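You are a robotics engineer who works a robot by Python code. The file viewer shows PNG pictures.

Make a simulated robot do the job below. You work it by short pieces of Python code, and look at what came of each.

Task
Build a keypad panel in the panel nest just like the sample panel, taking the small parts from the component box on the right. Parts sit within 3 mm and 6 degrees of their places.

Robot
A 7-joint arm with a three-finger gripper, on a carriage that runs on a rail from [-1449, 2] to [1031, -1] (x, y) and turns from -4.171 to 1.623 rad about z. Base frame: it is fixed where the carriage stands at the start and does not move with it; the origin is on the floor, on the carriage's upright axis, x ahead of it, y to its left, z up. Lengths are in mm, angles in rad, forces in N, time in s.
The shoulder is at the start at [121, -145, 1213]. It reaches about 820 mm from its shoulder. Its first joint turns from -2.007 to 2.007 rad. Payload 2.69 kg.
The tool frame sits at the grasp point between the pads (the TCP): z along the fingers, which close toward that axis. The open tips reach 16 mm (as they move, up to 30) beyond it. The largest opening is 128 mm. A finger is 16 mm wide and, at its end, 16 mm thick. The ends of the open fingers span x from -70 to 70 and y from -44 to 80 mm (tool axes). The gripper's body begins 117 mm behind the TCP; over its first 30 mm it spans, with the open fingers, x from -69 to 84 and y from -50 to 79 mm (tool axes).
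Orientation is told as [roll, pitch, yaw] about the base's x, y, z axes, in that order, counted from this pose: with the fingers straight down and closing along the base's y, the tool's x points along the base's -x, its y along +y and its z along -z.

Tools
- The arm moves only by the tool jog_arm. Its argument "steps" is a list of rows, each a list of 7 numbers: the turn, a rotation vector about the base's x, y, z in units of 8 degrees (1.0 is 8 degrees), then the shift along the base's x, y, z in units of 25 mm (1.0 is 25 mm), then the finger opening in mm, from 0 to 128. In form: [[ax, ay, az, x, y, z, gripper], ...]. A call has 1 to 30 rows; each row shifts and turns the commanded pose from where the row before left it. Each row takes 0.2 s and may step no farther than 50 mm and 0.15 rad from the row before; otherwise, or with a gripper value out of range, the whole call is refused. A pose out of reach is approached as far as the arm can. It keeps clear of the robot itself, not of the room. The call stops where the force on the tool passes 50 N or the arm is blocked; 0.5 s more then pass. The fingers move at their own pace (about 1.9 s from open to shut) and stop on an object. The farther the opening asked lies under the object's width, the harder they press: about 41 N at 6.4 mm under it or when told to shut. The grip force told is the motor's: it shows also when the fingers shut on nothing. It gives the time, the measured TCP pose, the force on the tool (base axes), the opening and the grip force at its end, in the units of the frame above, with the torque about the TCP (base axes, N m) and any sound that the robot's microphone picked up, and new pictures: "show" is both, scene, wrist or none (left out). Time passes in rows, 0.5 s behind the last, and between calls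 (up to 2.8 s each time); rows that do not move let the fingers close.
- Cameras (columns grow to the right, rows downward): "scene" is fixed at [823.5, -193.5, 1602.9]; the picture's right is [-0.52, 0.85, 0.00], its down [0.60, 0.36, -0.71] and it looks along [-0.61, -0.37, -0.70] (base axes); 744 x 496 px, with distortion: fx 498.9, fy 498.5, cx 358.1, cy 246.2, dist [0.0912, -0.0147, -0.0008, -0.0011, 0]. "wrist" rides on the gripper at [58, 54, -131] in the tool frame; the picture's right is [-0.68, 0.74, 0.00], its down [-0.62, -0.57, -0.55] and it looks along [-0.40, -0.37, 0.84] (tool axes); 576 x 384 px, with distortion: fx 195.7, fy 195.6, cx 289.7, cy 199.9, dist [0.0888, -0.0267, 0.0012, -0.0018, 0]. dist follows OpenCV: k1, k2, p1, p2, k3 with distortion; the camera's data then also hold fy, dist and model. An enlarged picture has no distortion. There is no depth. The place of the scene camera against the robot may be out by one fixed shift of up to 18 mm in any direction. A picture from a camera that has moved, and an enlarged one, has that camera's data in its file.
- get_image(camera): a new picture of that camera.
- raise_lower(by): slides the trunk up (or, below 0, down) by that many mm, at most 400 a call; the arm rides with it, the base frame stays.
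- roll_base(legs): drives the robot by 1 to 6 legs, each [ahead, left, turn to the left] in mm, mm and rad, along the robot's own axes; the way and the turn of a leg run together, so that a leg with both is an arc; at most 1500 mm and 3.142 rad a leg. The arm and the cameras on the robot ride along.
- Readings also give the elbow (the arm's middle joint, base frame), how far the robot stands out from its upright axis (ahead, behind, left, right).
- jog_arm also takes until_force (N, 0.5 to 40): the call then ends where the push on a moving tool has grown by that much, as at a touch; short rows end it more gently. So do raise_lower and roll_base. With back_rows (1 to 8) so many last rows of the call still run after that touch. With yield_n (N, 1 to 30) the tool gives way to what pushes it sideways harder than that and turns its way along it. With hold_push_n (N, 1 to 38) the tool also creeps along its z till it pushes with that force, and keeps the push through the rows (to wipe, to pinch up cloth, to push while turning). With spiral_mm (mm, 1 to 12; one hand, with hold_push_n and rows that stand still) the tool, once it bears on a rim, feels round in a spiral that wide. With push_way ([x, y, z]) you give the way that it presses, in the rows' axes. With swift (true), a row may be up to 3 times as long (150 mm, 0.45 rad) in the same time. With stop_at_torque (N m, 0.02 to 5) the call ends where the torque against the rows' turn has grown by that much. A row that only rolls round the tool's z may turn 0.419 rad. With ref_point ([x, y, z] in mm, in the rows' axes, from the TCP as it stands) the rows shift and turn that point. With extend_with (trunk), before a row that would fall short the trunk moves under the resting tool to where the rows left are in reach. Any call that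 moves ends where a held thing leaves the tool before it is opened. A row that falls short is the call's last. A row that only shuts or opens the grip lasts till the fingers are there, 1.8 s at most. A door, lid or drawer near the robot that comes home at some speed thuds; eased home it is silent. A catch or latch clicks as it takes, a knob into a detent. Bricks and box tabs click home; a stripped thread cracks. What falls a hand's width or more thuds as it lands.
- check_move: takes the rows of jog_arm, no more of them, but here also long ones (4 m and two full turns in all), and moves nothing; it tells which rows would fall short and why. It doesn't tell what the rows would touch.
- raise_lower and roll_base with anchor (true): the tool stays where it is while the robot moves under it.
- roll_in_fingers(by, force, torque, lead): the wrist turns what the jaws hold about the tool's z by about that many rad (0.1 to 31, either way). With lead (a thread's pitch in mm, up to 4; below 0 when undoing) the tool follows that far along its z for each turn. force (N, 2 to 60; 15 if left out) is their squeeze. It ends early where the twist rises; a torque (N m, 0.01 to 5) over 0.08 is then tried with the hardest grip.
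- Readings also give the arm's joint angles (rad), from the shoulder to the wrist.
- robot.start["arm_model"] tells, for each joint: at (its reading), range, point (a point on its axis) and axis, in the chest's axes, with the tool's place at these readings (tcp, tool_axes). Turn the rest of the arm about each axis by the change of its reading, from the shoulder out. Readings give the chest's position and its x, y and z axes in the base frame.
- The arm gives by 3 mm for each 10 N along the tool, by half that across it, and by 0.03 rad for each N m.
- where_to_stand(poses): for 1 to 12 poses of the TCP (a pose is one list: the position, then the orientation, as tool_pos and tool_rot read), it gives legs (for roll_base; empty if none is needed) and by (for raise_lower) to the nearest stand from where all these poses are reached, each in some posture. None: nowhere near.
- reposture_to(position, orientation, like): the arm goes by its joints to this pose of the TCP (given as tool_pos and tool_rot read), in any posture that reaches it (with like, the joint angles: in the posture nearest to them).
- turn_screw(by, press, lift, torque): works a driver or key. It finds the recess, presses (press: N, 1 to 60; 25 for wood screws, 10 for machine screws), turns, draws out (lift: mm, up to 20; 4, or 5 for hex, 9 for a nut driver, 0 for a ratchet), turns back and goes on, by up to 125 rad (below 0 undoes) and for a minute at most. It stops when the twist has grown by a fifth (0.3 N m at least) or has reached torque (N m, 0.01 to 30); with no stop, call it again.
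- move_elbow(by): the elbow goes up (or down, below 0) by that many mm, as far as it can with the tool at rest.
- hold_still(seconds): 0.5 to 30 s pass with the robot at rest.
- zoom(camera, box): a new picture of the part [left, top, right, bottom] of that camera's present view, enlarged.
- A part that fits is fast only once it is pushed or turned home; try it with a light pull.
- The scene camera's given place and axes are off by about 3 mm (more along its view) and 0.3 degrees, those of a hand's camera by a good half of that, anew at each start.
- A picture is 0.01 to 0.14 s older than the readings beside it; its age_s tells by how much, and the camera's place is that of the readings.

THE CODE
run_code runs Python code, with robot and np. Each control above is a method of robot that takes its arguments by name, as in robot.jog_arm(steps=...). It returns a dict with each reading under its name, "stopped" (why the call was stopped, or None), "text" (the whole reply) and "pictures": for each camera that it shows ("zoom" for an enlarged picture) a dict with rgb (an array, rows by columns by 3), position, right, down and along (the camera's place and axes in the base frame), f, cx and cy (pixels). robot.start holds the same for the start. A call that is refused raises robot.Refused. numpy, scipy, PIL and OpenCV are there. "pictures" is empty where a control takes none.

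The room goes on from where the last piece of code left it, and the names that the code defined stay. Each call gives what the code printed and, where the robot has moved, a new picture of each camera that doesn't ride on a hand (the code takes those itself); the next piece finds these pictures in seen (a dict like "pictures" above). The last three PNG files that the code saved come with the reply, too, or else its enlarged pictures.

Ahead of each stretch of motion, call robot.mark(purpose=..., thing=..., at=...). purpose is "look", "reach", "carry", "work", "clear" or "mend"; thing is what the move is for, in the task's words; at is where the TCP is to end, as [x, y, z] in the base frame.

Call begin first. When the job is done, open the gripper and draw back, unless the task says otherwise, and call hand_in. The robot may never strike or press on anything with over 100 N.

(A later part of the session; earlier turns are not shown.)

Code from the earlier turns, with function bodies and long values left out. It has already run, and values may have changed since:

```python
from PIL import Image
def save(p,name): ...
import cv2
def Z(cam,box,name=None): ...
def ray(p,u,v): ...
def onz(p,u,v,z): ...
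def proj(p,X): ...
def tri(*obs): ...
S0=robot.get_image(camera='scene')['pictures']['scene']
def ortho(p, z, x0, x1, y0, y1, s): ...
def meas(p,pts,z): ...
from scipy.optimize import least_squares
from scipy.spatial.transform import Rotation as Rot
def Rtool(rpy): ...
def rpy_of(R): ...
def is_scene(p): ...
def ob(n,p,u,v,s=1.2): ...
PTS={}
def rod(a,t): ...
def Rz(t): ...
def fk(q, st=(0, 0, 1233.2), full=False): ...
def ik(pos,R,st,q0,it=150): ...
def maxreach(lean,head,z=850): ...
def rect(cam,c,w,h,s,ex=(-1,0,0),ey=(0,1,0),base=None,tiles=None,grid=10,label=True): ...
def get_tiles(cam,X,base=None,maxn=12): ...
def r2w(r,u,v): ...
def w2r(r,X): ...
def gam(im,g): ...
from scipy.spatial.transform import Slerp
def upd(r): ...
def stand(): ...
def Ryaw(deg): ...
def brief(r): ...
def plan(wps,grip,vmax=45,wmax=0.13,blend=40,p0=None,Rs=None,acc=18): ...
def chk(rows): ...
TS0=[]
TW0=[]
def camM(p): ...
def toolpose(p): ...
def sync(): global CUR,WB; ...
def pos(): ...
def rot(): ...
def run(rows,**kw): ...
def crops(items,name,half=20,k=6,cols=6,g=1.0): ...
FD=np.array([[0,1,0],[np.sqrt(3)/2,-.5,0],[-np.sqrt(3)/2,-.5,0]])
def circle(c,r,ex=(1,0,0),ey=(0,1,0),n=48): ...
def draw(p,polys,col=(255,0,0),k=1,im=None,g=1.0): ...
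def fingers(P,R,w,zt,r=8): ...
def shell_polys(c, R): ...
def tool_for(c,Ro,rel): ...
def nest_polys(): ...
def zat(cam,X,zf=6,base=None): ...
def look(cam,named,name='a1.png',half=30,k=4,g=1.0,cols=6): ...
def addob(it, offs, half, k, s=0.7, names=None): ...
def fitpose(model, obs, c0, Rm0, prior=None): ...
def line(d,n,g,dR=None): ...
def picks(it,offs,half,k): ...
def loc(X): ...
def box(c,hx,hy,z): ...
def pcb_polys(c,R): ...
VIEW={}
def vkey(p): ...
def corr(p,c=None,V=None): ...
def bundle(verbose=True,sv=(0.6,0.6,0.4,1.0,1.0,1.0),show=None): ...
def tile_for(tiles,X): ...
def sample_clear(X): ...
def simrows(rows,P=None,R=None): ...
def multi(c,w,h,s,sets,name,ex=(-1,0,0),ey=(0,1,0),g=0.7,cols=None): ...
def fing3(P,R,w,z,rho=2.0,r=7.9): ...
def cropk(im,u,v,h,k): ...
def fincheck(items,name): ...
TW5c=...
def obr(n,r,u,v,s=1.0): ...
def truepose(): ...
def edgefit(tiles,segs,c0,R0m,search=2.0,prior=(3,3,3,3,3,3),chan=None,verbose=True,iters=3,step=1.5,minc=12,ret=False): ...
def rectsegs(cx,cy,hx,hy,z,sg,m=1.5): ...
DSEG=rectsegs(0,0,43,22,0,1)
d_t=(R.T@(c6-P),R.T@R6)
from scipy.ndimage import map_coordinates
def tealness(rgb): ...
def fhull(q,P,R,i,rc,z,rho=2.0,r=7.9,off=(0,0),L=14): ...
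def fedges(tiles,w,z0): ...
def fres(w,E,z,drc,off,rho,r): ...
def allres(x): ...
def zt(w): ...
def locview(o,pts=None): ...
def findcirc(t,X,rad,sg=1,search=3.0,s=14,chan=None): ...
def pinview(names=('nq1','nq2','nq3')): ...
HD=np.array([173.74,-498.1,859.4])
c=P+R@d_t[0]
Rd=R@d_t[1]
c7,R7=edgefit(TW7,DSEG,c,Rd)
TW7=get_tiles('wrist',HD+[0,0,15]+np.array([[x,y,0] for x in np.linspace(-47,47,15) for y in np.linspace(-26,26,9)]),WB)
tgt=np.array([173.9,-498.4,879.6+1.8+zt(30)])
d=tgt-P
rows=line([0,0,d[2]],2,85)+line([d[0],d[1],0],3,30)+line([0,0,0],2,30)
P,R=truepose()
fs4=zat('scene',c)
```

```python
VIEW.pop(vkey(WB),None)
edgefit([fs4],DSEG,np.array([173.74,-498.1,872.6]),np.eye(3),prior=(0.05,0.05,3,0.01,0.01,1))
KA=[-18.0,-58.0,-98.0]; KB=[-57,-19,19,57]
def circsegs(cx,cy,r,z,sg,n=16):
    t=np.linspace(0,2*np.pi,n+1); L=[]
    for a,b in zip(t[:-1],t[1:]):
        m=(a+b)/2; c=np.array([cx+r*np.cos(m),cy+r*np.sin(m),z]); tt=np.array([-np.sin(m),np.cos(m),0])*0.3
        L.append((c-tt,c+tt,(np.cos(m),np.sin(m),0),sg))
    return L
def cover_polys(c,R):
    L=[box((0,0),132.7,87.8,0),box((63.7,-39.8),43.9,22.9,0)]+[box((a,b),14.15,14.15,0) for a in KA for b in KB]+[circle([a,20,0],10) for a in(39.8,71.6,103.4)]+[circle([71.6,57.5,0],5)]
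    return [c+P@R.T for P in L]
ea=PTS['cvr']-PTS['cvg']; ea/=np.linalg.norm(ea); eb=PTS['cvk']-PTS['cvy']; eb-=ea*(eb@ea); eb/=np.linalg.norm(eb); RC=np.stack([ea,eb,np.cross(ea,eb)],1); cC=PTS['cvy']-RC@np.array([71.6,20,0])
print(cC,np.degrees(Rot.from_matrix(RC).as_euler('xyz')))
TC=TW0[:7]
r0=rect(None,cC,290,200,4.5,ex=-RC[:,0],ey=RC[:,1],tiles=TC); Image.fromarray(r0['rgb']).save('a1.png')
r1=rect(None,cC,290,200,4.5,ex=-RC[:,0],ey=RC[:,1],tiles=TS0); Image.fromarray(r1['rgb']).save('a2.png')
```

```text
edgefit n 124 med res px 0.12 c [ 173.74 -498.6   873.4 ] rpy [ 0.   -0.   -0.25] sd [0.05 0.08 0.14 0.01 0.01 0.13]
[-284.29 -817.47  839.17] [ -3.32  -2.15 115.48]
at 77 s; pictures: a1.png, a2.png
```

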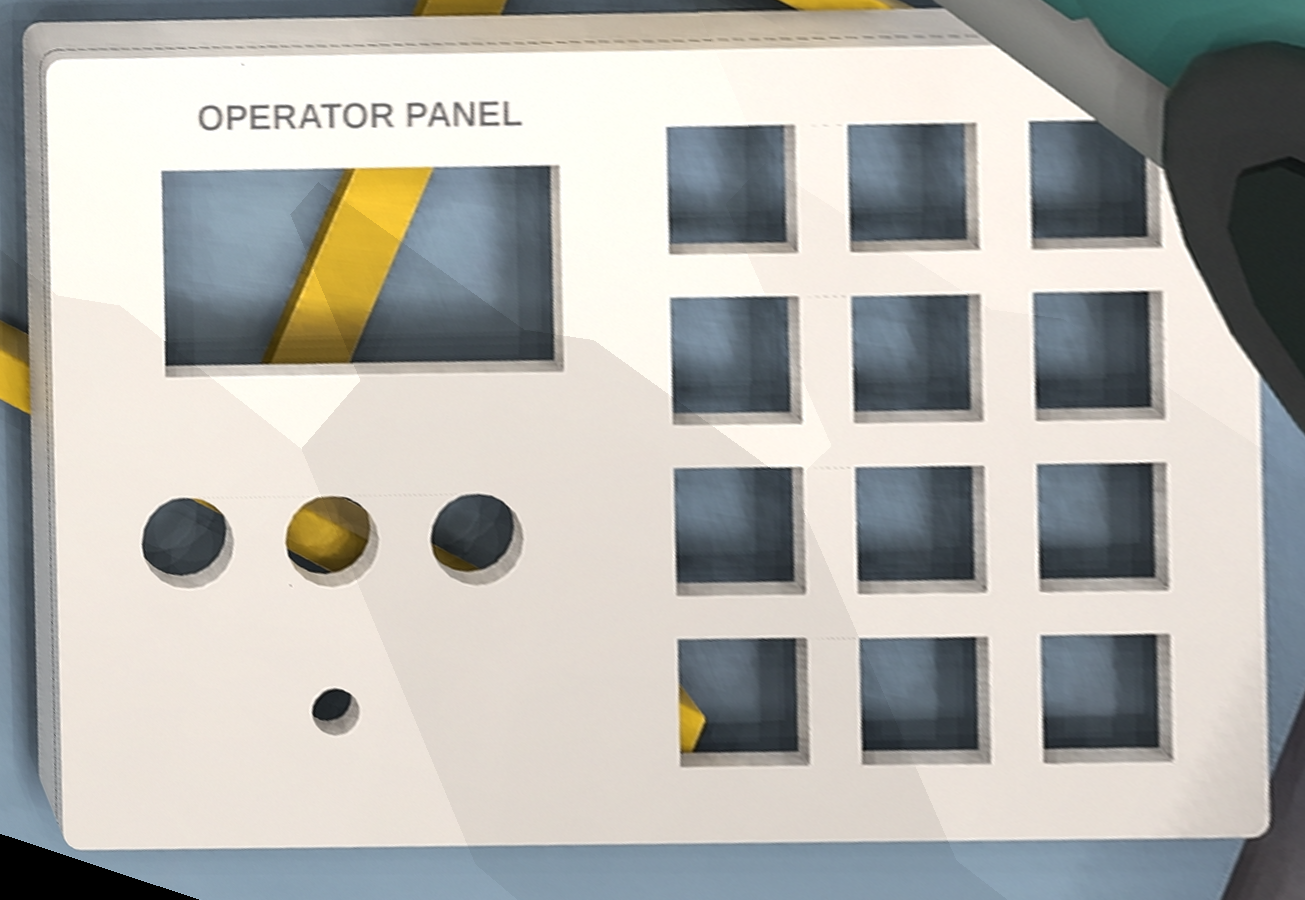

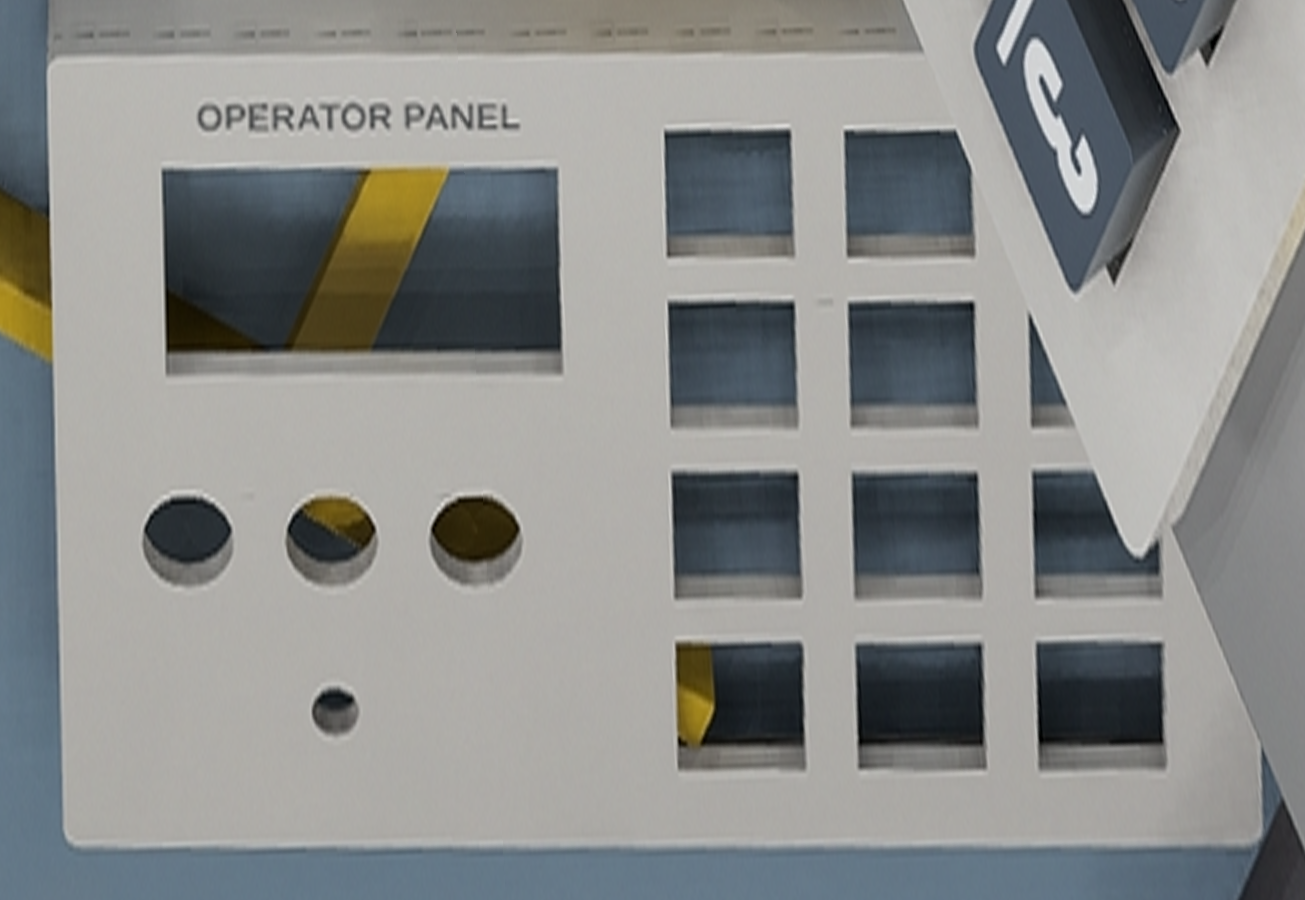

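```python
def edgefit(tiles,segs,c0,R0m,search=2.0,prior=(3,3,3,3,3,3),chan=None,verbose=True,iters=3,step=1.5,minc=12,occl=0,maxs=None):
    """segs: (p0,p1,outward normal, sign) in the part's frame; sign +1: brighter inside, -1: darker inside, 0: any.
    occl=1: only edges whose side wall is hidden (for a bright plate); occl=2: outer edges of a solid that face away"""
    global EF
    c,R=np.array(c0,float),R0m; c0=c.copy()
    G=[(t,corr(t),cv2.GaussianBlur((t['rgb'].astype(np.float32)@np.array(chan if chan is not None else [1/3]*3,np.float32)),(0,0),0.8),'s' if is_scene(t) else vkey(t)) for t in tiles]
    x=np.zeros(6); EF=dict(n=0)
    for it_ in range(iters):
        M=[]; sr=search if it_==0 else max(0.7,search/(it_+1)); ss=np.arange(-sr,sr+1e-6,0.05)
        for p0,p1,nrm,sg in segs:
            p0,p1,nrm=np.array(p0,float),np.array(p1,float),np.array(nrm,float); L=np.linalg.norm(p1-p0); n=max(1,int(L/step))
            for f in (np.arange(n)+0.5)/n:
                m=p0+f*(p1-p0); X=c+(m+ss[:,None]*nrm)@R.T; done=set()
                for t,q,g,key in G:
                    if key in done: continue
                    dv=q['position']-X[len(X)//2]; dn=dv@(R@nrm)/np.linalg.norm(dv)
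                    if (occl==1 and sg*dn>-0.01) or (occl==2 and dn>-0.01): continue
                    if -dv@q['along']<0.4*np.linalg.norm(dv): continue
                    H,W=g.shape; uv=proj(q,X[[0,-1]])
                    if uv.min()<3 or uv[:,0].max()>W-4 or uv[:,1].max()>H-4: continue
                    done.add(key); uv=proj(q,X)
                    rgb=t['rgb'][np.round(uv[:,1]).astype(int),np.round(uv[:,0]).astype(int)].astype(float)
                    teal=(rgb[:,1]-rgb[:,0]>0.22*rgb[:,1]+4)&(rgb[:,2]-rgb[:,0]>0.18*rgb[:,1]+3)&(rgb[:,1]>=rgb[:,2]-4)
                    if teal.mean()>0.1: continue
                    pr=map_coordinates(g,[uv[:,1],uv[:,0]],order=1); d=np.gradient(pr); d=np.abs(d) if sg==0 else -sg*d
                    d=np.convolve(d,np.ones(5),'same'); k=int(np.argmax(d))
                    if k<3 or k>len(d)-4 or abs(pr[max(0,k-10)]-pr[min(len(d)-1,k+10)])<minc: continue
                    w=np.clip(d[k-3:k+4],1e-9,None); s0=(w*ss[k-3:k+4]).sum()/w.sum()
                    e=proj(q,c+R@(m+s0*nrm))[0]; tt=proj(q,c+R@(m+s0*nrm+(p1-p0)/L*0.5))[0]-e; nn=np.array([-tt[1],tt[0]])/np.linalg.norm(tt)
                    M.append((q,m,e,nn))
        if len(M)<8: print('too few edges',len(M)); return c,R
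        grp={}
        for q,m,e,nn in M: grp.setdefault(id(q),(q,[]))[1].append(np.r_[m,e,nn])
        grp=[(q,np.array(a)) for q,a in grp.values()]
        def res(x):
            Rr=Rot.from_rotvec(np.radians(x[3:])).as_matrix()@R0m
            return np.concatenate([((proj(q,c0+x[:3]+a[:,:3]@Rr.T)-a[:,3:5])*a[:,5:7]).sum(1)/1.5 for q,a in grp]+[x/np.array(prior)])
        s0_=least_squares(res,x,loss='soft_l1'); s=least_squares(res,s0_.x,loss='cauchy'); x=s.x; c=c0+x[:3]; R=Rot.from_rotvec(np.radians(x[3:])).as_matrix()@R0m
    EF=dict(n=len(M),med=float(np.median(np.abs(s.fun[:-6]))*1.5),inl=float((np.abs(s.fun[:-6])<1).mean()),sd=np.sqrt(np.diag(np.linalg.inv(s.jac.T@s.jac))))
    if verbose: print('edgefit n',len(M),'med',round(EF['med'],2),'inl',round(EF['inl'],2),'c',c,'rpy',np.degrees(Rot.from_matrix(R).as_euler('xyz')),'sd',EF['sd'])
    return c,R
def cseg(hw=14.15,outer=(132.7,87.8)):
    S=rectsegs(63.7,-39.8,43.9,22.9,0,-1)+rectsegs(0,0,*outer,0,1,m=5)
    for a in KA:
        for b in KB: S+=rectsegs(a,b,hw,hw,0,-1,m=3)
    return S
CSEG=cseg()
R_=RC@Rz(np.radians(0.9)); c_=cC+RC@np.array([-0.6,-0.6,0])
for tl in [TC,TW5c[2:6],TC+TW5c[2:6]+TS0]:
    cC2,RC2=edgefit(tl,CSEG,c_,R_,search=2.5,occl=1,step=5,iters=3)
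print('normal',RC2[:,2], 'corners',[ (cC2+RC2@np.array([sx*132.7,sy*87.8,0])).round(1) for sx in(-1,1) for sy in(-1,1)])
r0=rect(None,cC2,290,200,4.5,ex=-RC2[:,0],ey=RC2[:,1],tiles=TC); im=r0['rgb'].copy()
for P_ in cover_polys(cC2,RC2): cv2.polylines(im,[np.round(w2r(r0,P_)*16).astype(np.int32)],False,(255,0,0),1,cv2.LINE_AA,4)
Image.fromarray(im).save('a1.png')
```

```text
edgefit n 189 med 0.3 inl 1.0 c [-283.04 -816.81  840.12] rpy [ -3.3   -1.55 116.69] sd [0.31 0.71 0.67 0.09 0.07 0.07]
edgefit n 138 med 0.14 inl 0.99 c [-283.28 -816.28  840.32] rpy [ -3.31  -1.42 116.84] sd [0.1  0.2  0.1  0.03 0.09 0.03]
edgefit n 504 med 0.33 inl 0.99 c [-283.06 -816.79  840.1 ] rpy [ -3.32  -1.43 116.83] sd [0.04 0.07 0.05 0.03 0.04 0.02]
normal [-0.04 -0.05  1.  ] corners [array([-144.9, -895.7,  841.9]), array([-301.5, -974.6,  831.7]), array([-264.7, -659. ,  848.5]), array([-421.2, -737.9,  838.3])]
at 77 s; pictures: a1.png
```

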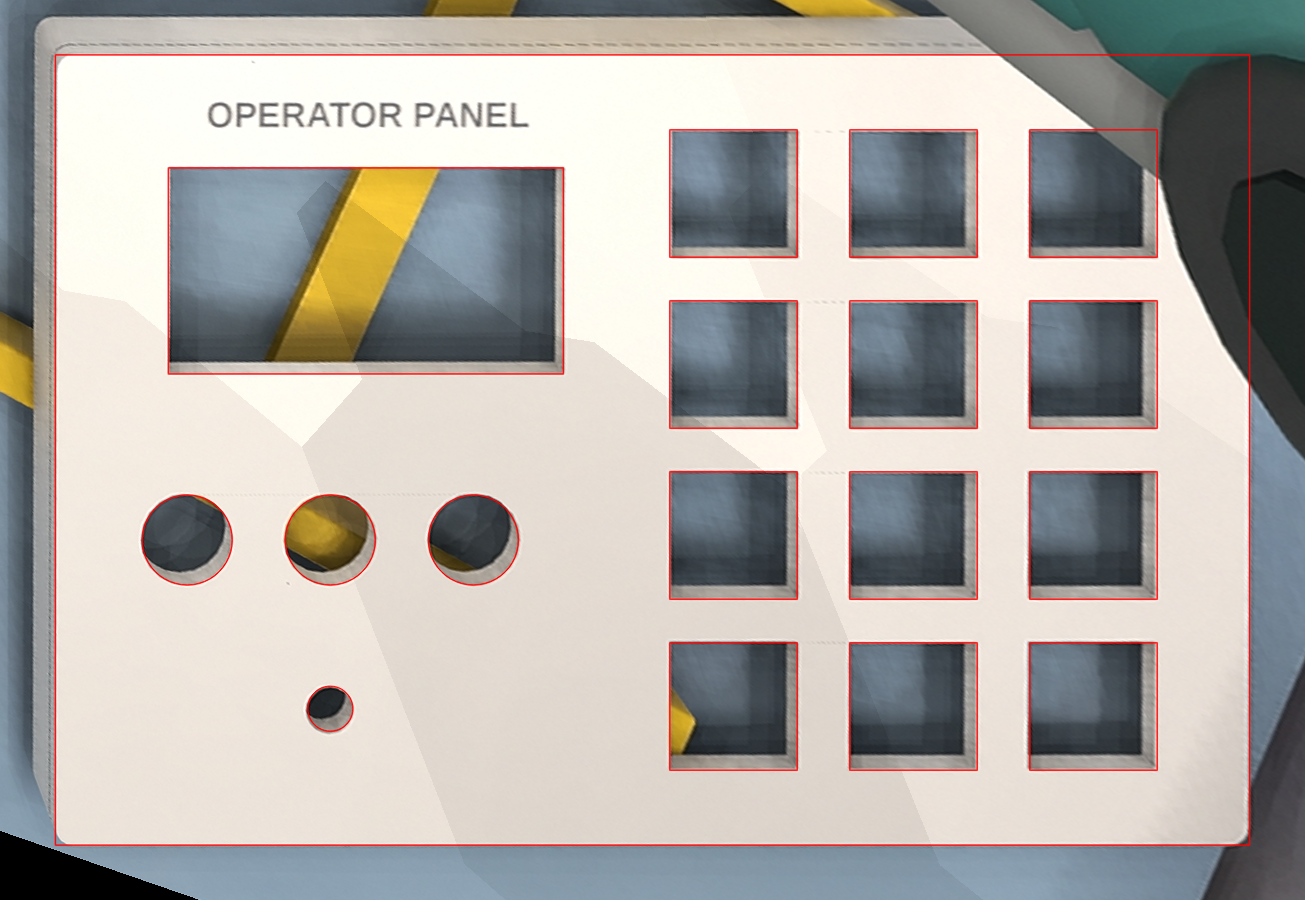

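```python
print('table back edge',onz(corr(S0),13,360,820.7),onz(corr(S0),367,82,820.7),'front right',onz(corr(S0),578,138,820.7))
gl=np.array([62,-82.1,0]); gC=cC2+RC2@gl; gC[2]=(cC2+RC2@np.array([62,-62.7,0]))[2]-6.5+zt(38.8); yC=116.83-120; print(gC)
robot.mark(purpose='reach',thing='front cover',at=[float(v) for v in gC])
P=pos()
rows=plan([(P+[0,0,55],None),([-110,-540,965],Ryaw(-25)),(gC+[0,15,70],Ryaw(yC)),(gC+[0,0,32],None)],[30,54,54,54],vmax=45,blend=[35,110,35],acc=12)
chk(rows); print([round(float(sample_clear(p+np.array([[0,0,-30],[0,0,120],[0,0,200]])).min())) for p,_ in simrows(rows)])
r=run(rows)
Image.fromarray(draw(WB,cover_polys(cC2,RC2),k=2)).save('a1.png')
```

```text
table back edge [ 706.6  -981.22  820.7 ] [-520.74 -987.26  820.7 ] front right [-530.25 -312.51  820.7 ]
[-237.84 -724.6   868.21]
17 rows: every row is in reach
[131, 140, 152, 150, 145, 141, 137, 129, 116, 96, 115, 141, 166, 189, 199, 200, 200]
t 81.0 stop None pos [-237.3, -724.2, 889.1] rot [-0.06  0.46 -3.21] F [0.4, -0.7, 0.1] T [-0.01, -0.01, 0.01] w 54.2 g 0.0 
 q [0.0, -0.012, 1.182, 0.808, -0.394, 1.361, -1.888] base [-235.5, -4.0, -1.579] chest 1155.0
 >> joints allow a turn about the tool's z of: [5.236, -1.047]
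 true [-238.93 -723.02  890.19] [-0.08  0.49 -3.15]
at 81 s; pictures: scene, a1.png
```

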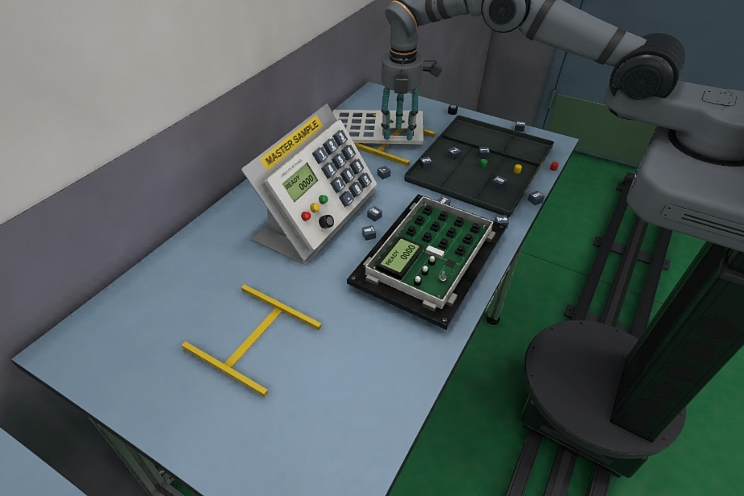

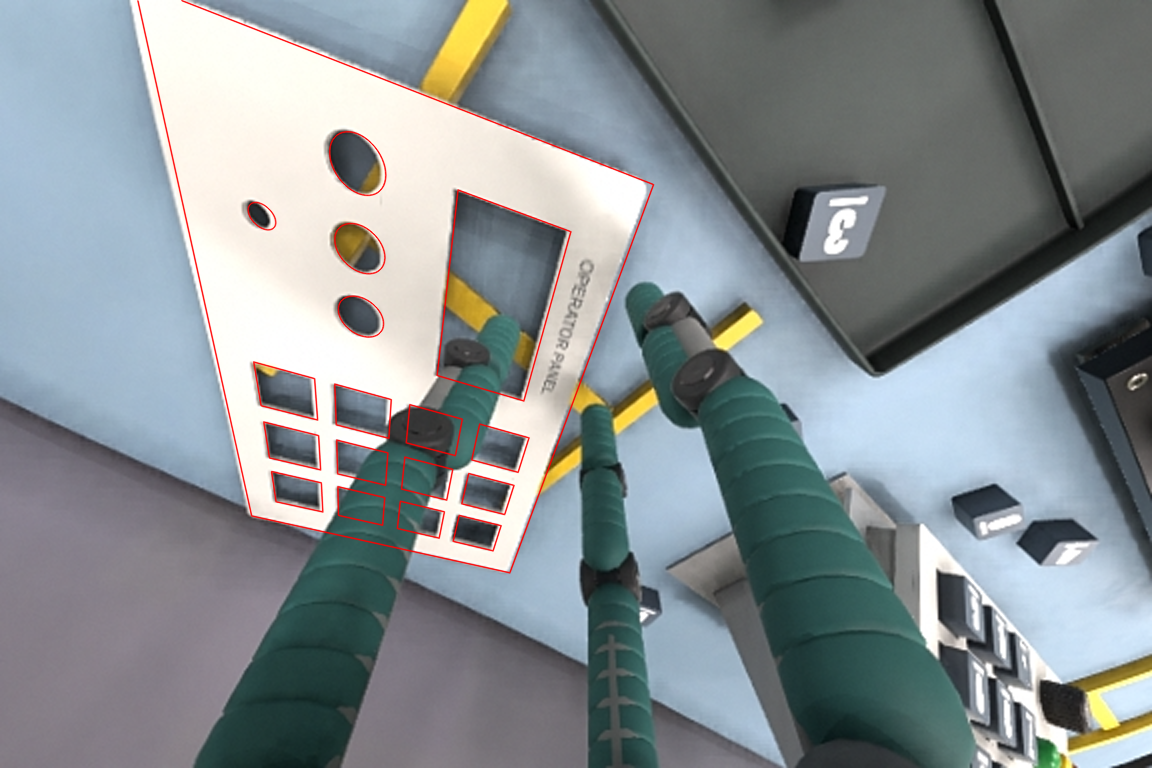

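```python
def grid(c,R,hx,hy,n=25): return c+np.array([[x,y,0] for x in np.linspace(-hx,hx,n) for y in np.linspace(-hy,hy,n)])@R.T
def viewfrom(c_fit,R_fit,c_true,R_true):
    # move this view so that the fitted part lands on its known pose
    k=vkey(WB); v=VIEW.get(k,np.zeros(6)); dR=R_true@R_fit.T; q=corr(WB); p0=corr(WB,V={})['position']
    VIEW[k]=np.r_[c_true+dR@(q['position']-c_fit)-p0,Rot.from_matrix(dR@Rot.from_rotvec(v[3:]*1e-3).as_matrix()).as_rotvec()*1e3]; print('view',VIEW[k])
TW8=get_tiles('wrist',grid(cC2,RC2,135,90),WB,maxn=10)
c9,R9=edgefit(TW8,CSEG,cC2,RC2,search=3,occl=1,step=4)
viewfrom(c9,R9,cC2,RC2); P,R=truepose(); print(P,np.degrees(rpy_of(R)))
TW8c=[Z('wrist',b) for b in [[290,265,386,329],[360,220,456,284]]]
rows=plan([(gC+[0,0,10],Ryaw(yC)),(gC,None)],54,p0=P,Rs=R,vmax=10,acc=6,blend=5); chk(rows)
r=run(rows,until_force=8)
CMD=(gC.copy(),Ryaw(yC))
zz=zat('wrist',gC-[0,0,25],3.2); Image.fromarray(draw(zz,cover_polys(cC2,RC2),k=2)).save('a1.png')
```

```text
edgefit n 255 med 0.2 inl 1.0 c [-284.14 -817.49  840.56] rpy [ -3.33  -1.48 116.85] sd [0.07 0.1  0.12 0.07 0.07 0.03]
view [ 1.11  0.84 -0.58 -0.81 -0.18 -0.42]
[-237.82 -722.31  889.66] [-0.13  0.48 -3.18]
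4 rows: every row is in reach
t 82.3 stop None pos [-237.7, -725.0, 867.6] rot [ 0.06  0.06 -3.27] F [1.0, 0.3, -0.5] T [0.0, 0.0, -0.02] w 54.2 g 0.0 
 q [0.003, -0.01, 1.241, 0.766, -0.38, 1.34, -1.888] base [-235.5, -4.0, -1.579] chest 1155.0
 >> joints allow a turn about the tool's z of: [5.061, -1.047]
 true [-239.03 -725.1   868.21] [ 0.03  0.07 -3.34]
at 82 s; pictures: scene, a1.png
```

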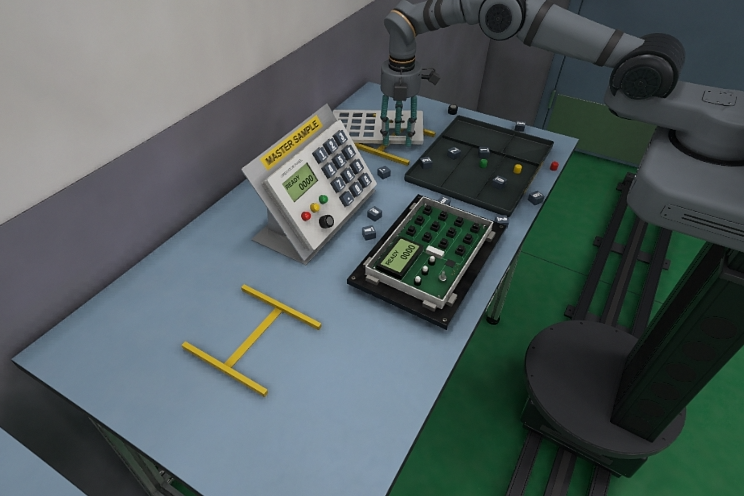

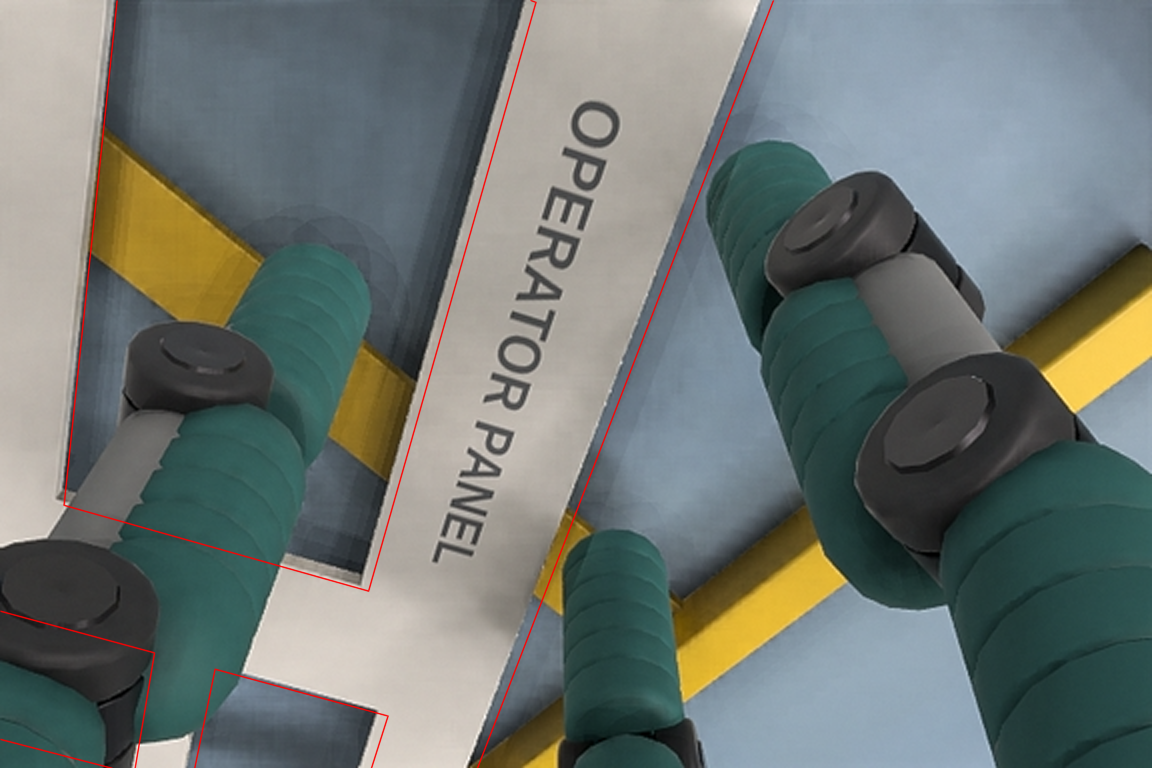

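```python
def apply(rows):
    global CMD
    CMD=simrows(rows,*CMD)[-1]
def go(rows,**kw):
    global CMD
    r=run(rows,**kw)
    if r['stopped']: CMD=((pos()+np.array(r['tool_pos'])-[0.6,0.1,-0.3])/2,rot())
    else: apply(rows)
    return r
def mv(wps,grip,**kw): return plan(wps,grip,p0=CMD[0],Rs=CMD[1],**kw)
r=go([[0]*6+[28]])
robot.mark(purpose='carry',thing='front cover onto the shell',at=[172.7,-540.0,908.0])
r=go(mv([(CMD[0]+[0,3,30],None)],28,vmax=12,acc=5))
c_=cC2+[0,3,30]
TW9=get_tiles('wrist',grid(c_,RC2,135,90),WB,maxn=10)
Image.fromarray(draw(WB,cover_polys(c_,RC2),k=2)).save('a1.png')
zz=Z('scene',[320,75,444,158],'a2.png')
```

```text
t 83.2 stop None pos [-237.8, -724.9, 867.6] rot [ 0.17  0.06 -3.27] F [0.4, -1.4, 0.3] T [0.03, -0.05, -0.02] w 37.3 g 38.5 
 q [0.003, -0.01, 1.243, 0.763, -0.38, 1.346, -1.89] base [-235.5, -4.0, -1.579] chest 1155.0
 >> mean force: [-0.15, -0.21, 0.0] | joints allow a turn about the tool's z of: [5.061, -1.047]
 true [-239.14 -725.02  868.22] [ 0.09  0.01 -3.39]
t 84.5 stop None pos [-235.0, -723.8, 898.3] rot [ 0.4   0.   -3.38] F [-0.1, 0.2, -0.6] T [0.16, -0.06, -0.02] w 37.3 g 38.4 
 q [0.005, -0.017, 1.175, 0.784, -0.401, 1.405, -1.909] base [-235.5, -4.0, -1.579] chest 1154.9
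 >> joints allow a turn about the tool's z of: [5.236, -1.047]
 true [-237.12 -723.01  897.45] [ 0.24  0.04 -3.21]
at 85 s; pictures: scene, a1.png, a2.png
```

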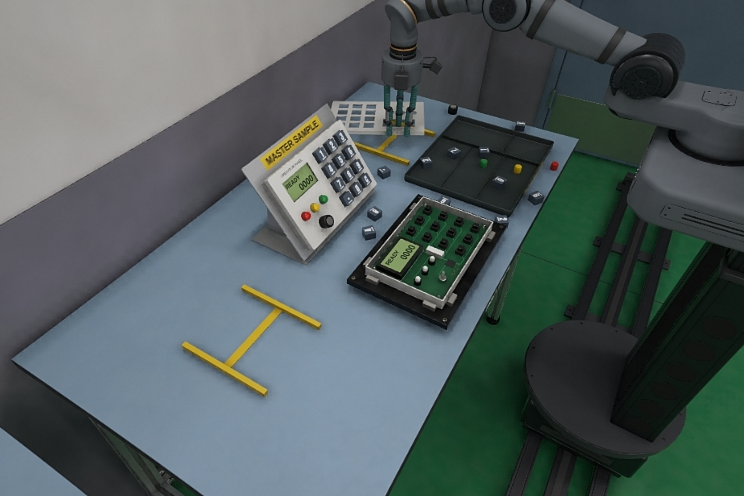

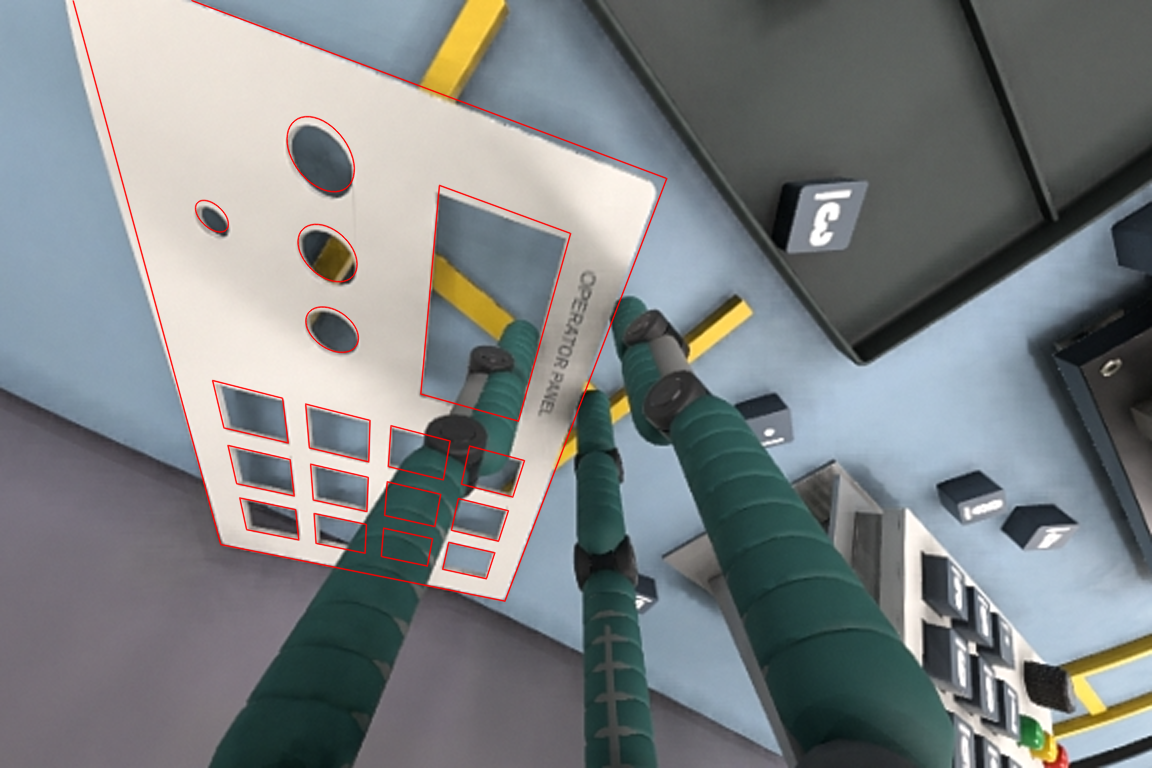

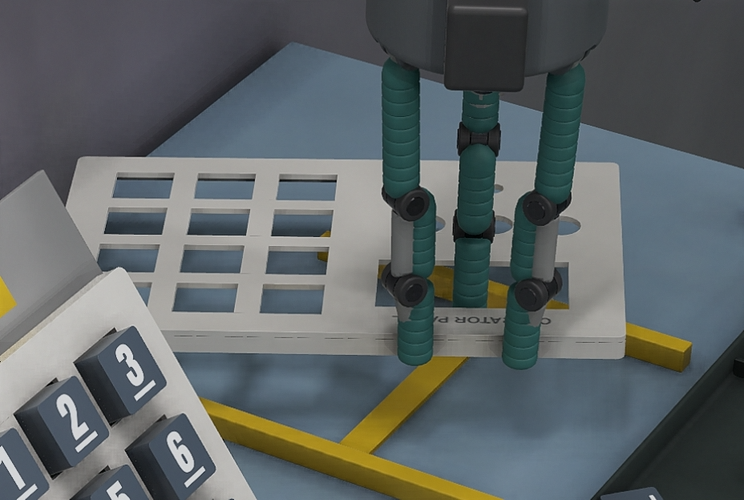

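```python
c10,R10=edgefit(TW9,CSEG,c_+[0,-1,0],RC2@rod(np.array([1.,0,0]),np.radians(1.0)),search=4,occl=1,step=4,iters=4)
P,R=truepose(); cv_t=(R.T@(c10-P),R.T@R10); print(cv_t[0],np.degrees(Rot.from_matrix(cv_t[1]).as_euler('xyz')))
print('finger depths',[round(float(-(R10.T@(P+R@(d*26.7+[0,0,zt(37.3)])-c10))[2]),1) for d in FD])
SC=np.mean([PTS[n] for n in ['nq1','nq2','nq3','nq4']],0); SC[2]=877.0
dq=PTS['nq3']+PTS['nq4']-PTS['nq1']-PTS['nq2']; sy=np.degrees(np.arctan2(dq[1],dq[0])); RS=Rz(np.radians(sy)); print(SC,sy)
Pt,Rt=tool_for(SC+[0,0,22],RS,cv_t); print(Pt,np.degrees(rpy_of(Rt)))
sl=Slerp([0,1],Rot.from_matrix([CMD[1],Rt]))
rowsC=mv([([-240,-690,945],sl(0.05).as_matrix()),([-215,-570,965],sl(0.6).as_matrix()),([-40,Pt[1],965],Rt),(Pt+[0,0,32],None),(Pt,None)],28,vmax=34,wmax=0.11,blend=[40,70,60,28],acc=7)
edge=np.vstack([np.linspace(a,b,12) for a,b in zip(box((0,0),133,88,-11)[:-1],box((0,0),133,88,-11)[1:])])
for p,r_ in simrows(rowsC,*CMD)[::2]:
    E=p+(edge@cv_t[1].T+cv_t[0])@r_.T; print(p.round(),'sample',round(sample_clear(E).min()),'ymin',round(E[:,1].min()),'ymax',round(E[:,1].max()),'zmin',round(E[:,2].min()))
chk(rowsC)
```

```text
edgefit n 225 med 0.22 inl 0.99 c [-282.24 -816.38  868.86] rpy [ -3.35  -1.56 117.02] sd [0.07 0.1  0.11 0.06 0.07 0.03]
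[ 39.79 -95.87  28.22] [176.73   1.33  59.77]
finger depths [8.6, 5.8, 7.6]
[ 110.68 -458.04  877.  ] -0.23907823878876275
[ 173.77 -542.34  921.  ] [  -2.8     2.15 -120.48]
[-238. -719.  902.] sample 107 ymin -970 ymax -653 zmin 855
[-239. -700.  927.] sample 118 ymin -947 ymax -633 zmin 879
[-236. -675.  945.] sample 146 ymin -905 ymax -605 zmin 898
[-232. -653.  951.] sample 185 ymin -852 ymax -582 zmin 905
[-227. -630.  955.] sample 171 ymin -822 ymax -527 zmin 910
[-221. -608.  959.] sample 150 ymin -789 ymax -475 zmin 915
[-210. -591.  961.] sample 127 ymin -751 ymax -432 zmin 920
[-189. -572.  964.] sample 120 ymin -704 ymax -397 zmin 924
[-147. -559.  965.] sample 110 ymin -657 ymax -375 zmin 928
[-101. -552.  965.] sample 105 ymin -610 ymax -367 zmin 930
[ -54. -546.  965.] sample 112 ymin -562 ymax -370 zmin 931
[   8. -542.  962.] sample 117 ymin -547 ymax -370 zmin 929
[  75. -542.  959.] sample 115 ymin -547 ymax -369 zmin 926
[ 140. -542.  955.] sample 113 ymin -547 ymax -369 zmin 922
[ 173. -542.  935.] sample 102 ymin -547 ymax -369 zmin 902
[ 174. -542.  921.] sample 94 ymin -547 ymax -369 zmin 888
31 rows: every row is in reach
at 85 s; pictures: scene
```

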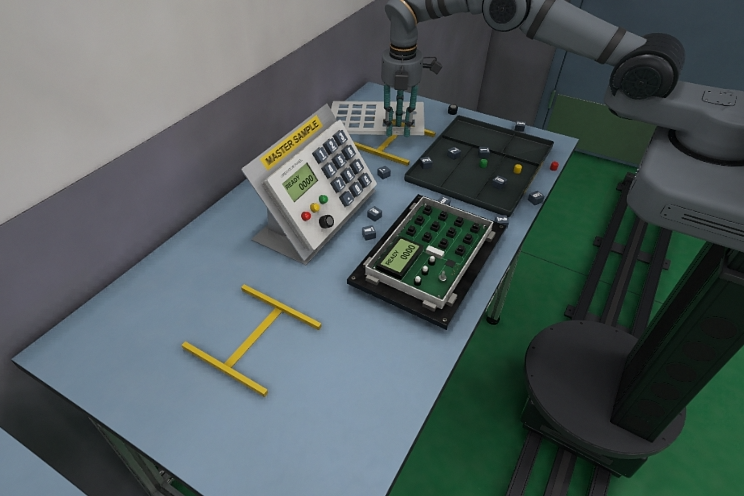

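```python
rowsC=mv([([-240,-690,945],sl(0.05).as_matrix()),([-215,-570,965],sl(0.6).as_matrix()),([-40,Pt[1],965],Rt),(Pt+[0,0,32],None),(Pt,None)],28,vmax=36,wmax=0.115,blend=[40,70,60,28],acc=7); print(len(rowsC))
r=go(rowsC)
P,R=CUR; c_=P+R@cv_t[0]; R_=R@cv_t[1]
Image.fromarray(draw(WB,cover_polys(c_,R_)+nest_polys(),k=2)).save('a1.png')
TW10=get_tiles('wrist',grid(c_,R_,135,90),WB,maxn=10)
c11,R11=edgefit(TW10,CSEG,c_,R_,search=4,occl=1,step=4,iters=4)
print('in hand',R.T@(c11-P),np.degrees(Rot.from_matrix(R.T@R11).as_euler('xyz')))
```

```text
30
t 91.0 stop None pos [174.0, -544.2, 921.1] rot [  -2.58    2.01 -120.44] F [0.0, 0.1, -1.7] T [-0.09, -0.07, 0.0] w 37.3 g 37.8 
 q [-0.761, 0.077, 1.056, 0.949, -0.384, 1.407, 0.799] base [-235.5, -4.0, -1.579] chest 1155.0
 >> joints allow a turn about the tool's z of: [2.443, -3.84]
 true [ 172.95 -544.01  920.93] [  -2.59    1.99 -120.46]
edgefit n 233 med 0.18 inl 1.0 c [ 109.85 -459.78  898.54] rpy [-0.25 -0.12 -0.21] sd [0.1  0.06 0.1  0.08 0.04 0.03]
in hand [ 39.82 -95.92  28.16] [176.73   1.36  59.76]
at 91 s; pictures: scene, a1.png
```

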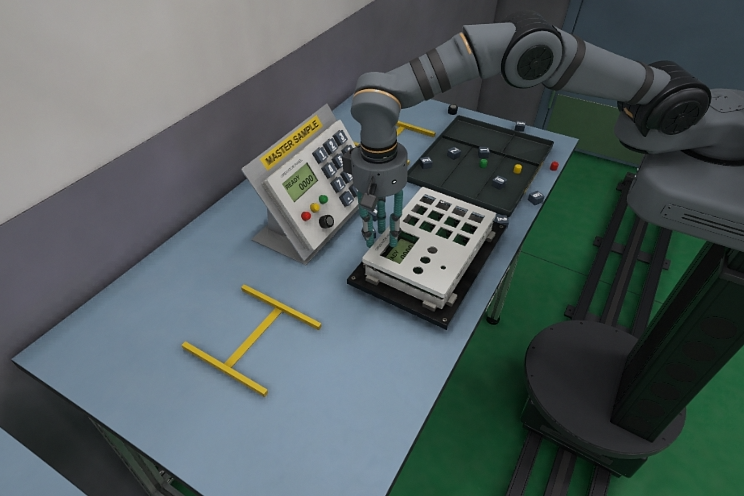

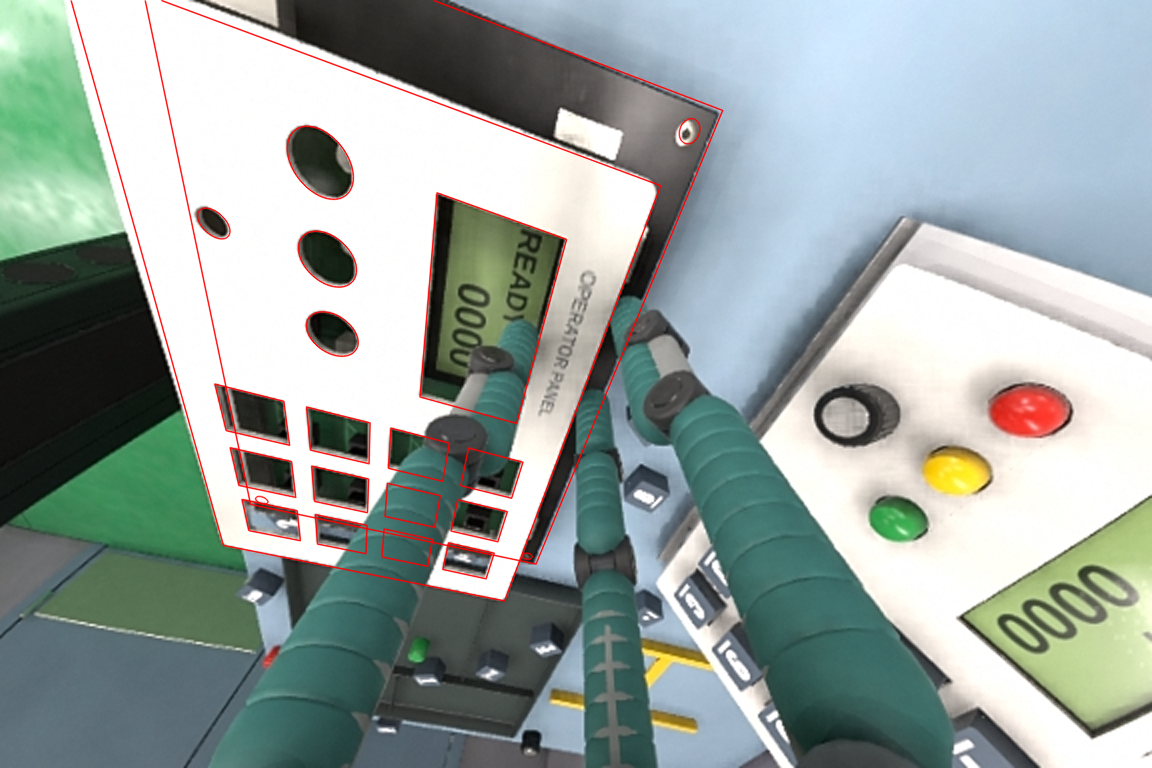

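```python
def screwview(names):
    o=[]
    for n in names:
        t=zat('wrist',PTS[n]); X,sc=findcirc(t,PTS[n],4.0,1,search=3.5,s=10); print(n,X-PTS[n],round(sc,1)); o.append((n,t,*proj(corr(t),X)[0]))
    crops([x[1:] for x in o],'a3.png',60,3,len(o),0.8); return o
o=screwview(['ns4','ns1']); locview(o)
c11,R11=edgefit(TW10,CSEG,c11,R11,search=3,occl=1,step=4)
TS10=get_tiles('scene',grid(c11,R11,150,105),S0)
c12,R12=edgefit(TS10,CSEG,c11,R11,search=2.5,occl=1,step=3,prior=(3,3,0.01,0.3,0.3,3))
c12,R12=edgefit(TS10,CSEG,c11,R11,search=2.5,occl=1,step=3,prior=(3,3,3,3,3,3))
rr=rect(None,SC*[1,1,0]+[0,0,874.1],330,240,4,tiles=TS10); im=rr['rgb'].copy()
cv2.polylines(im,[np.round(w2r(rr,SC*[1,1,0]+box((0,0),130,85,874.1)@RS.T)*16).astype(np.int32)],False,(255,0,0),1,cv2.LINE_AA,4); Image.fromarray(im).save('a1.png')
```

```text
ns4 [-1.05  0.55  0.  ] 32.4
ns1 [-1.65  1.15  0.  ] 20.1
view [ 0.76 -0.46 -0.09 -0.62 -1.15  2.07] res [-0.  -0.   0.1  0. ]
edgefit n 233 med 0.17 inl 1.0 c [ 110.64 -460.63  898.24] rpy [-0.28 -0.18 -0.09] sd [0.1  0.06 0.1  0.08 0.04 0.03]
edgefit n 319 med 0.23 inl 1.0 c [ 111.   -460.42  898.24] rpy [-0.33 -0.06 -0.18] sd [0.08 0.05 0.01 0.07 0.05 0.04]
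edgefit n 318 med 0.21 inl 1.0 c [ 110.86 -460.48  898.1 ] rpy [-0.34 -0.05 -0.18] sd [0.61 0.24 0.6  0.08 0.07 0.05]
at 91 s; pictures: a3.png, a1.png
```

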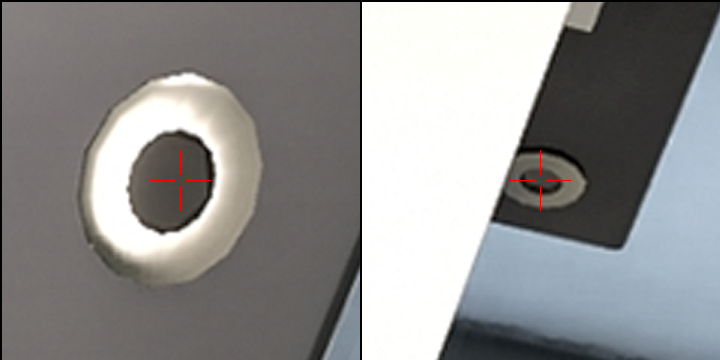

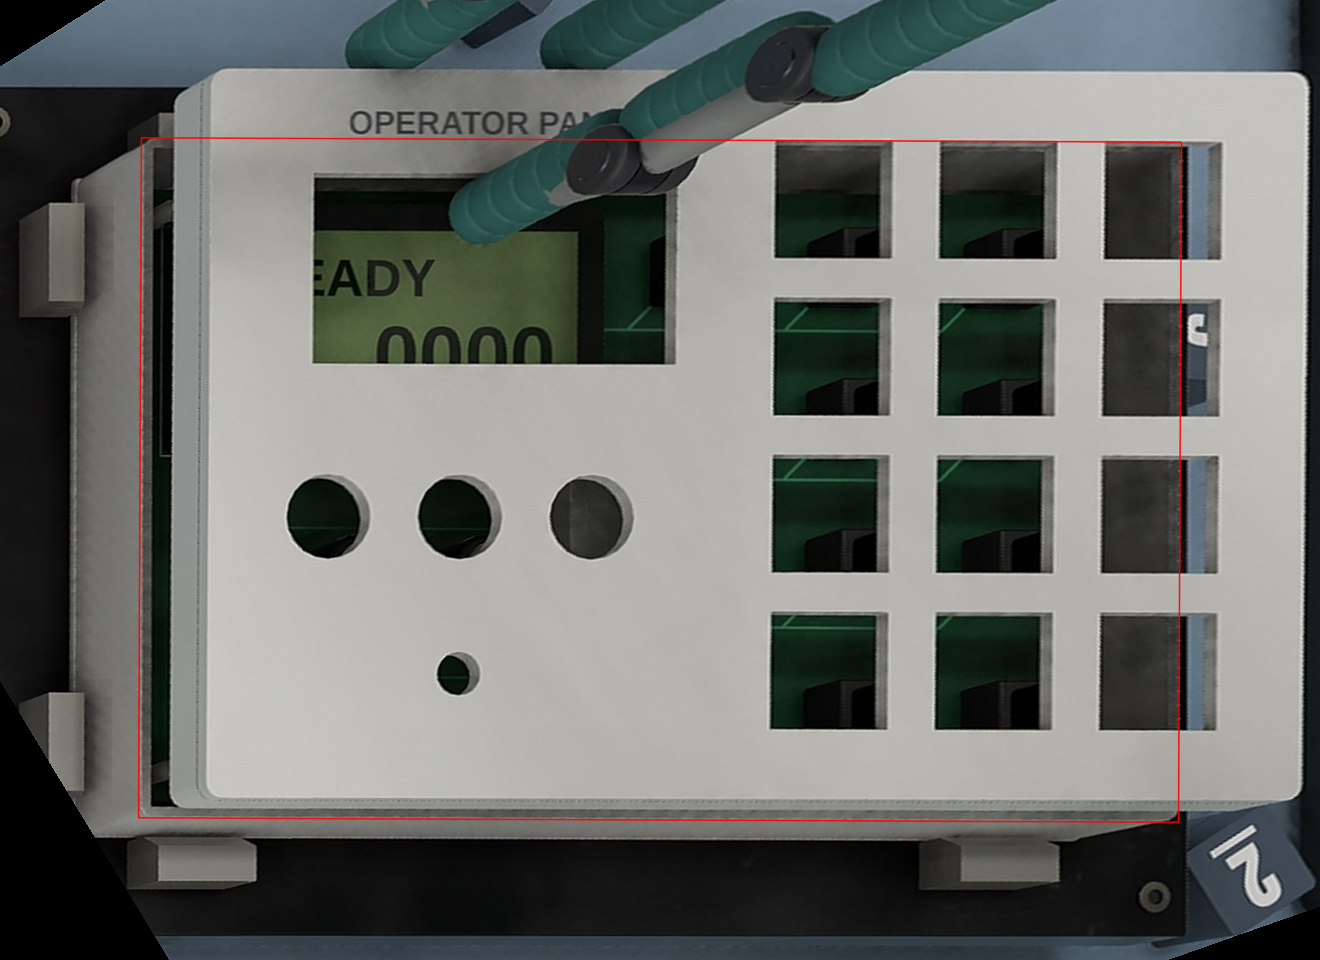

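```python
RS=Rz(np.radians(-0.18))
def corrmove(c_now,R_now,c_goal,R_goal):
    # the commanded pose that takes the held part from its measured pose to the goal
    P,R=truepose(); dR=R_goal@R_now.T; Pn=c_goal+dR@(P-c_now)
    return CMD[0]+(Pn-P),dR@CMD[1]
c_now=np.array([110.85,-460.5,898.2]); R_now=Rot.from_euler('xyz',[-0.32,-0.1,-0.15],degrees=True).as_matrix()
Pn,Rn=corrmove(c_now,R_now,SC+[0,0,10.5],RS); print(Pn-CMD[0])
r=go(mv([(np.r_[Pn[:2],Pn[2]+6],Rn),(Pn,None)],28,vmax=5,acc=4,blend=2),until_force=5)
def covermeas(names=('ns4','ns1')):
    o=screwview(names); locview(o); P,R=truepose(); c_=P+R@cv_t[0]; R_=R@cv_t[1]
    T=get_tiles('wrist',grid(c_,R_,135,90),WB,maxn=6); a=edgefit(T,CSEG,c_,R_,search=3,occl=1,step=4)
    print('in hand',R.T@(a[0]-P),np.degrees(Rot.from_matrix(R.T@a[1]).as_euler('xyz')))
    T=get_tiles('scene',grid(c_,R_,135,90),S0); b=edgefit(T,CSEG,*a,search=2.5,occl=1,step=3,prior=(3,3,0.2,1,1,3)); return a,b
a,b=covermeas()
```

```text
[ -0.17   2.3  -11.28]
t 92.4 stop None pos [174.5, -542.4, 909.2] rot [  -2.98    2.29 -120.89] F [0.1, 0.7, -1.6] T [-0.12, -0.05, 0.0] w 37.3 g 38.6 
 q [-0.763, 0.077, 1.08, 0.949, -0.375, 1.389, 0.813] base [-235.5, -4.0, -1.579] chest 1155.0
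 >> joints allow a turn about the tool's z of: [2.443, -3.84]
 true [ 173.83 -541.78  908.58] [  -3.06    2.24 -120.85]
ns4 [-0.25  0.55  0.  ] 32.2
ns1 [1.55 0.45 0.  ] 31.8
view [ 0.39 -0.29  0.82 -0.57  0.9  -0.46] res [ 0.  -0.  -0.   0.1]
edgefit n 234 med 0.19 inl 1.0 c [ 111.48 -457.28  888.05] rpy [ 0.18  0.2  -0.62] sd [0.1  0.06 0.1  0.08 0.04 0.03]
in hand [ 39.82 -95.91  28.16] [176.75   1.36  59.77]
edgefit n 317 med 0.21 inl 1.0 c [ 111.57 -457.24  888.08] rpy [ 0.16  0.26 -0.68] sd [0.21 0.09 0.2  0.07 0.05 0.04]
at 92 s; pictures: scene, a3.png
```

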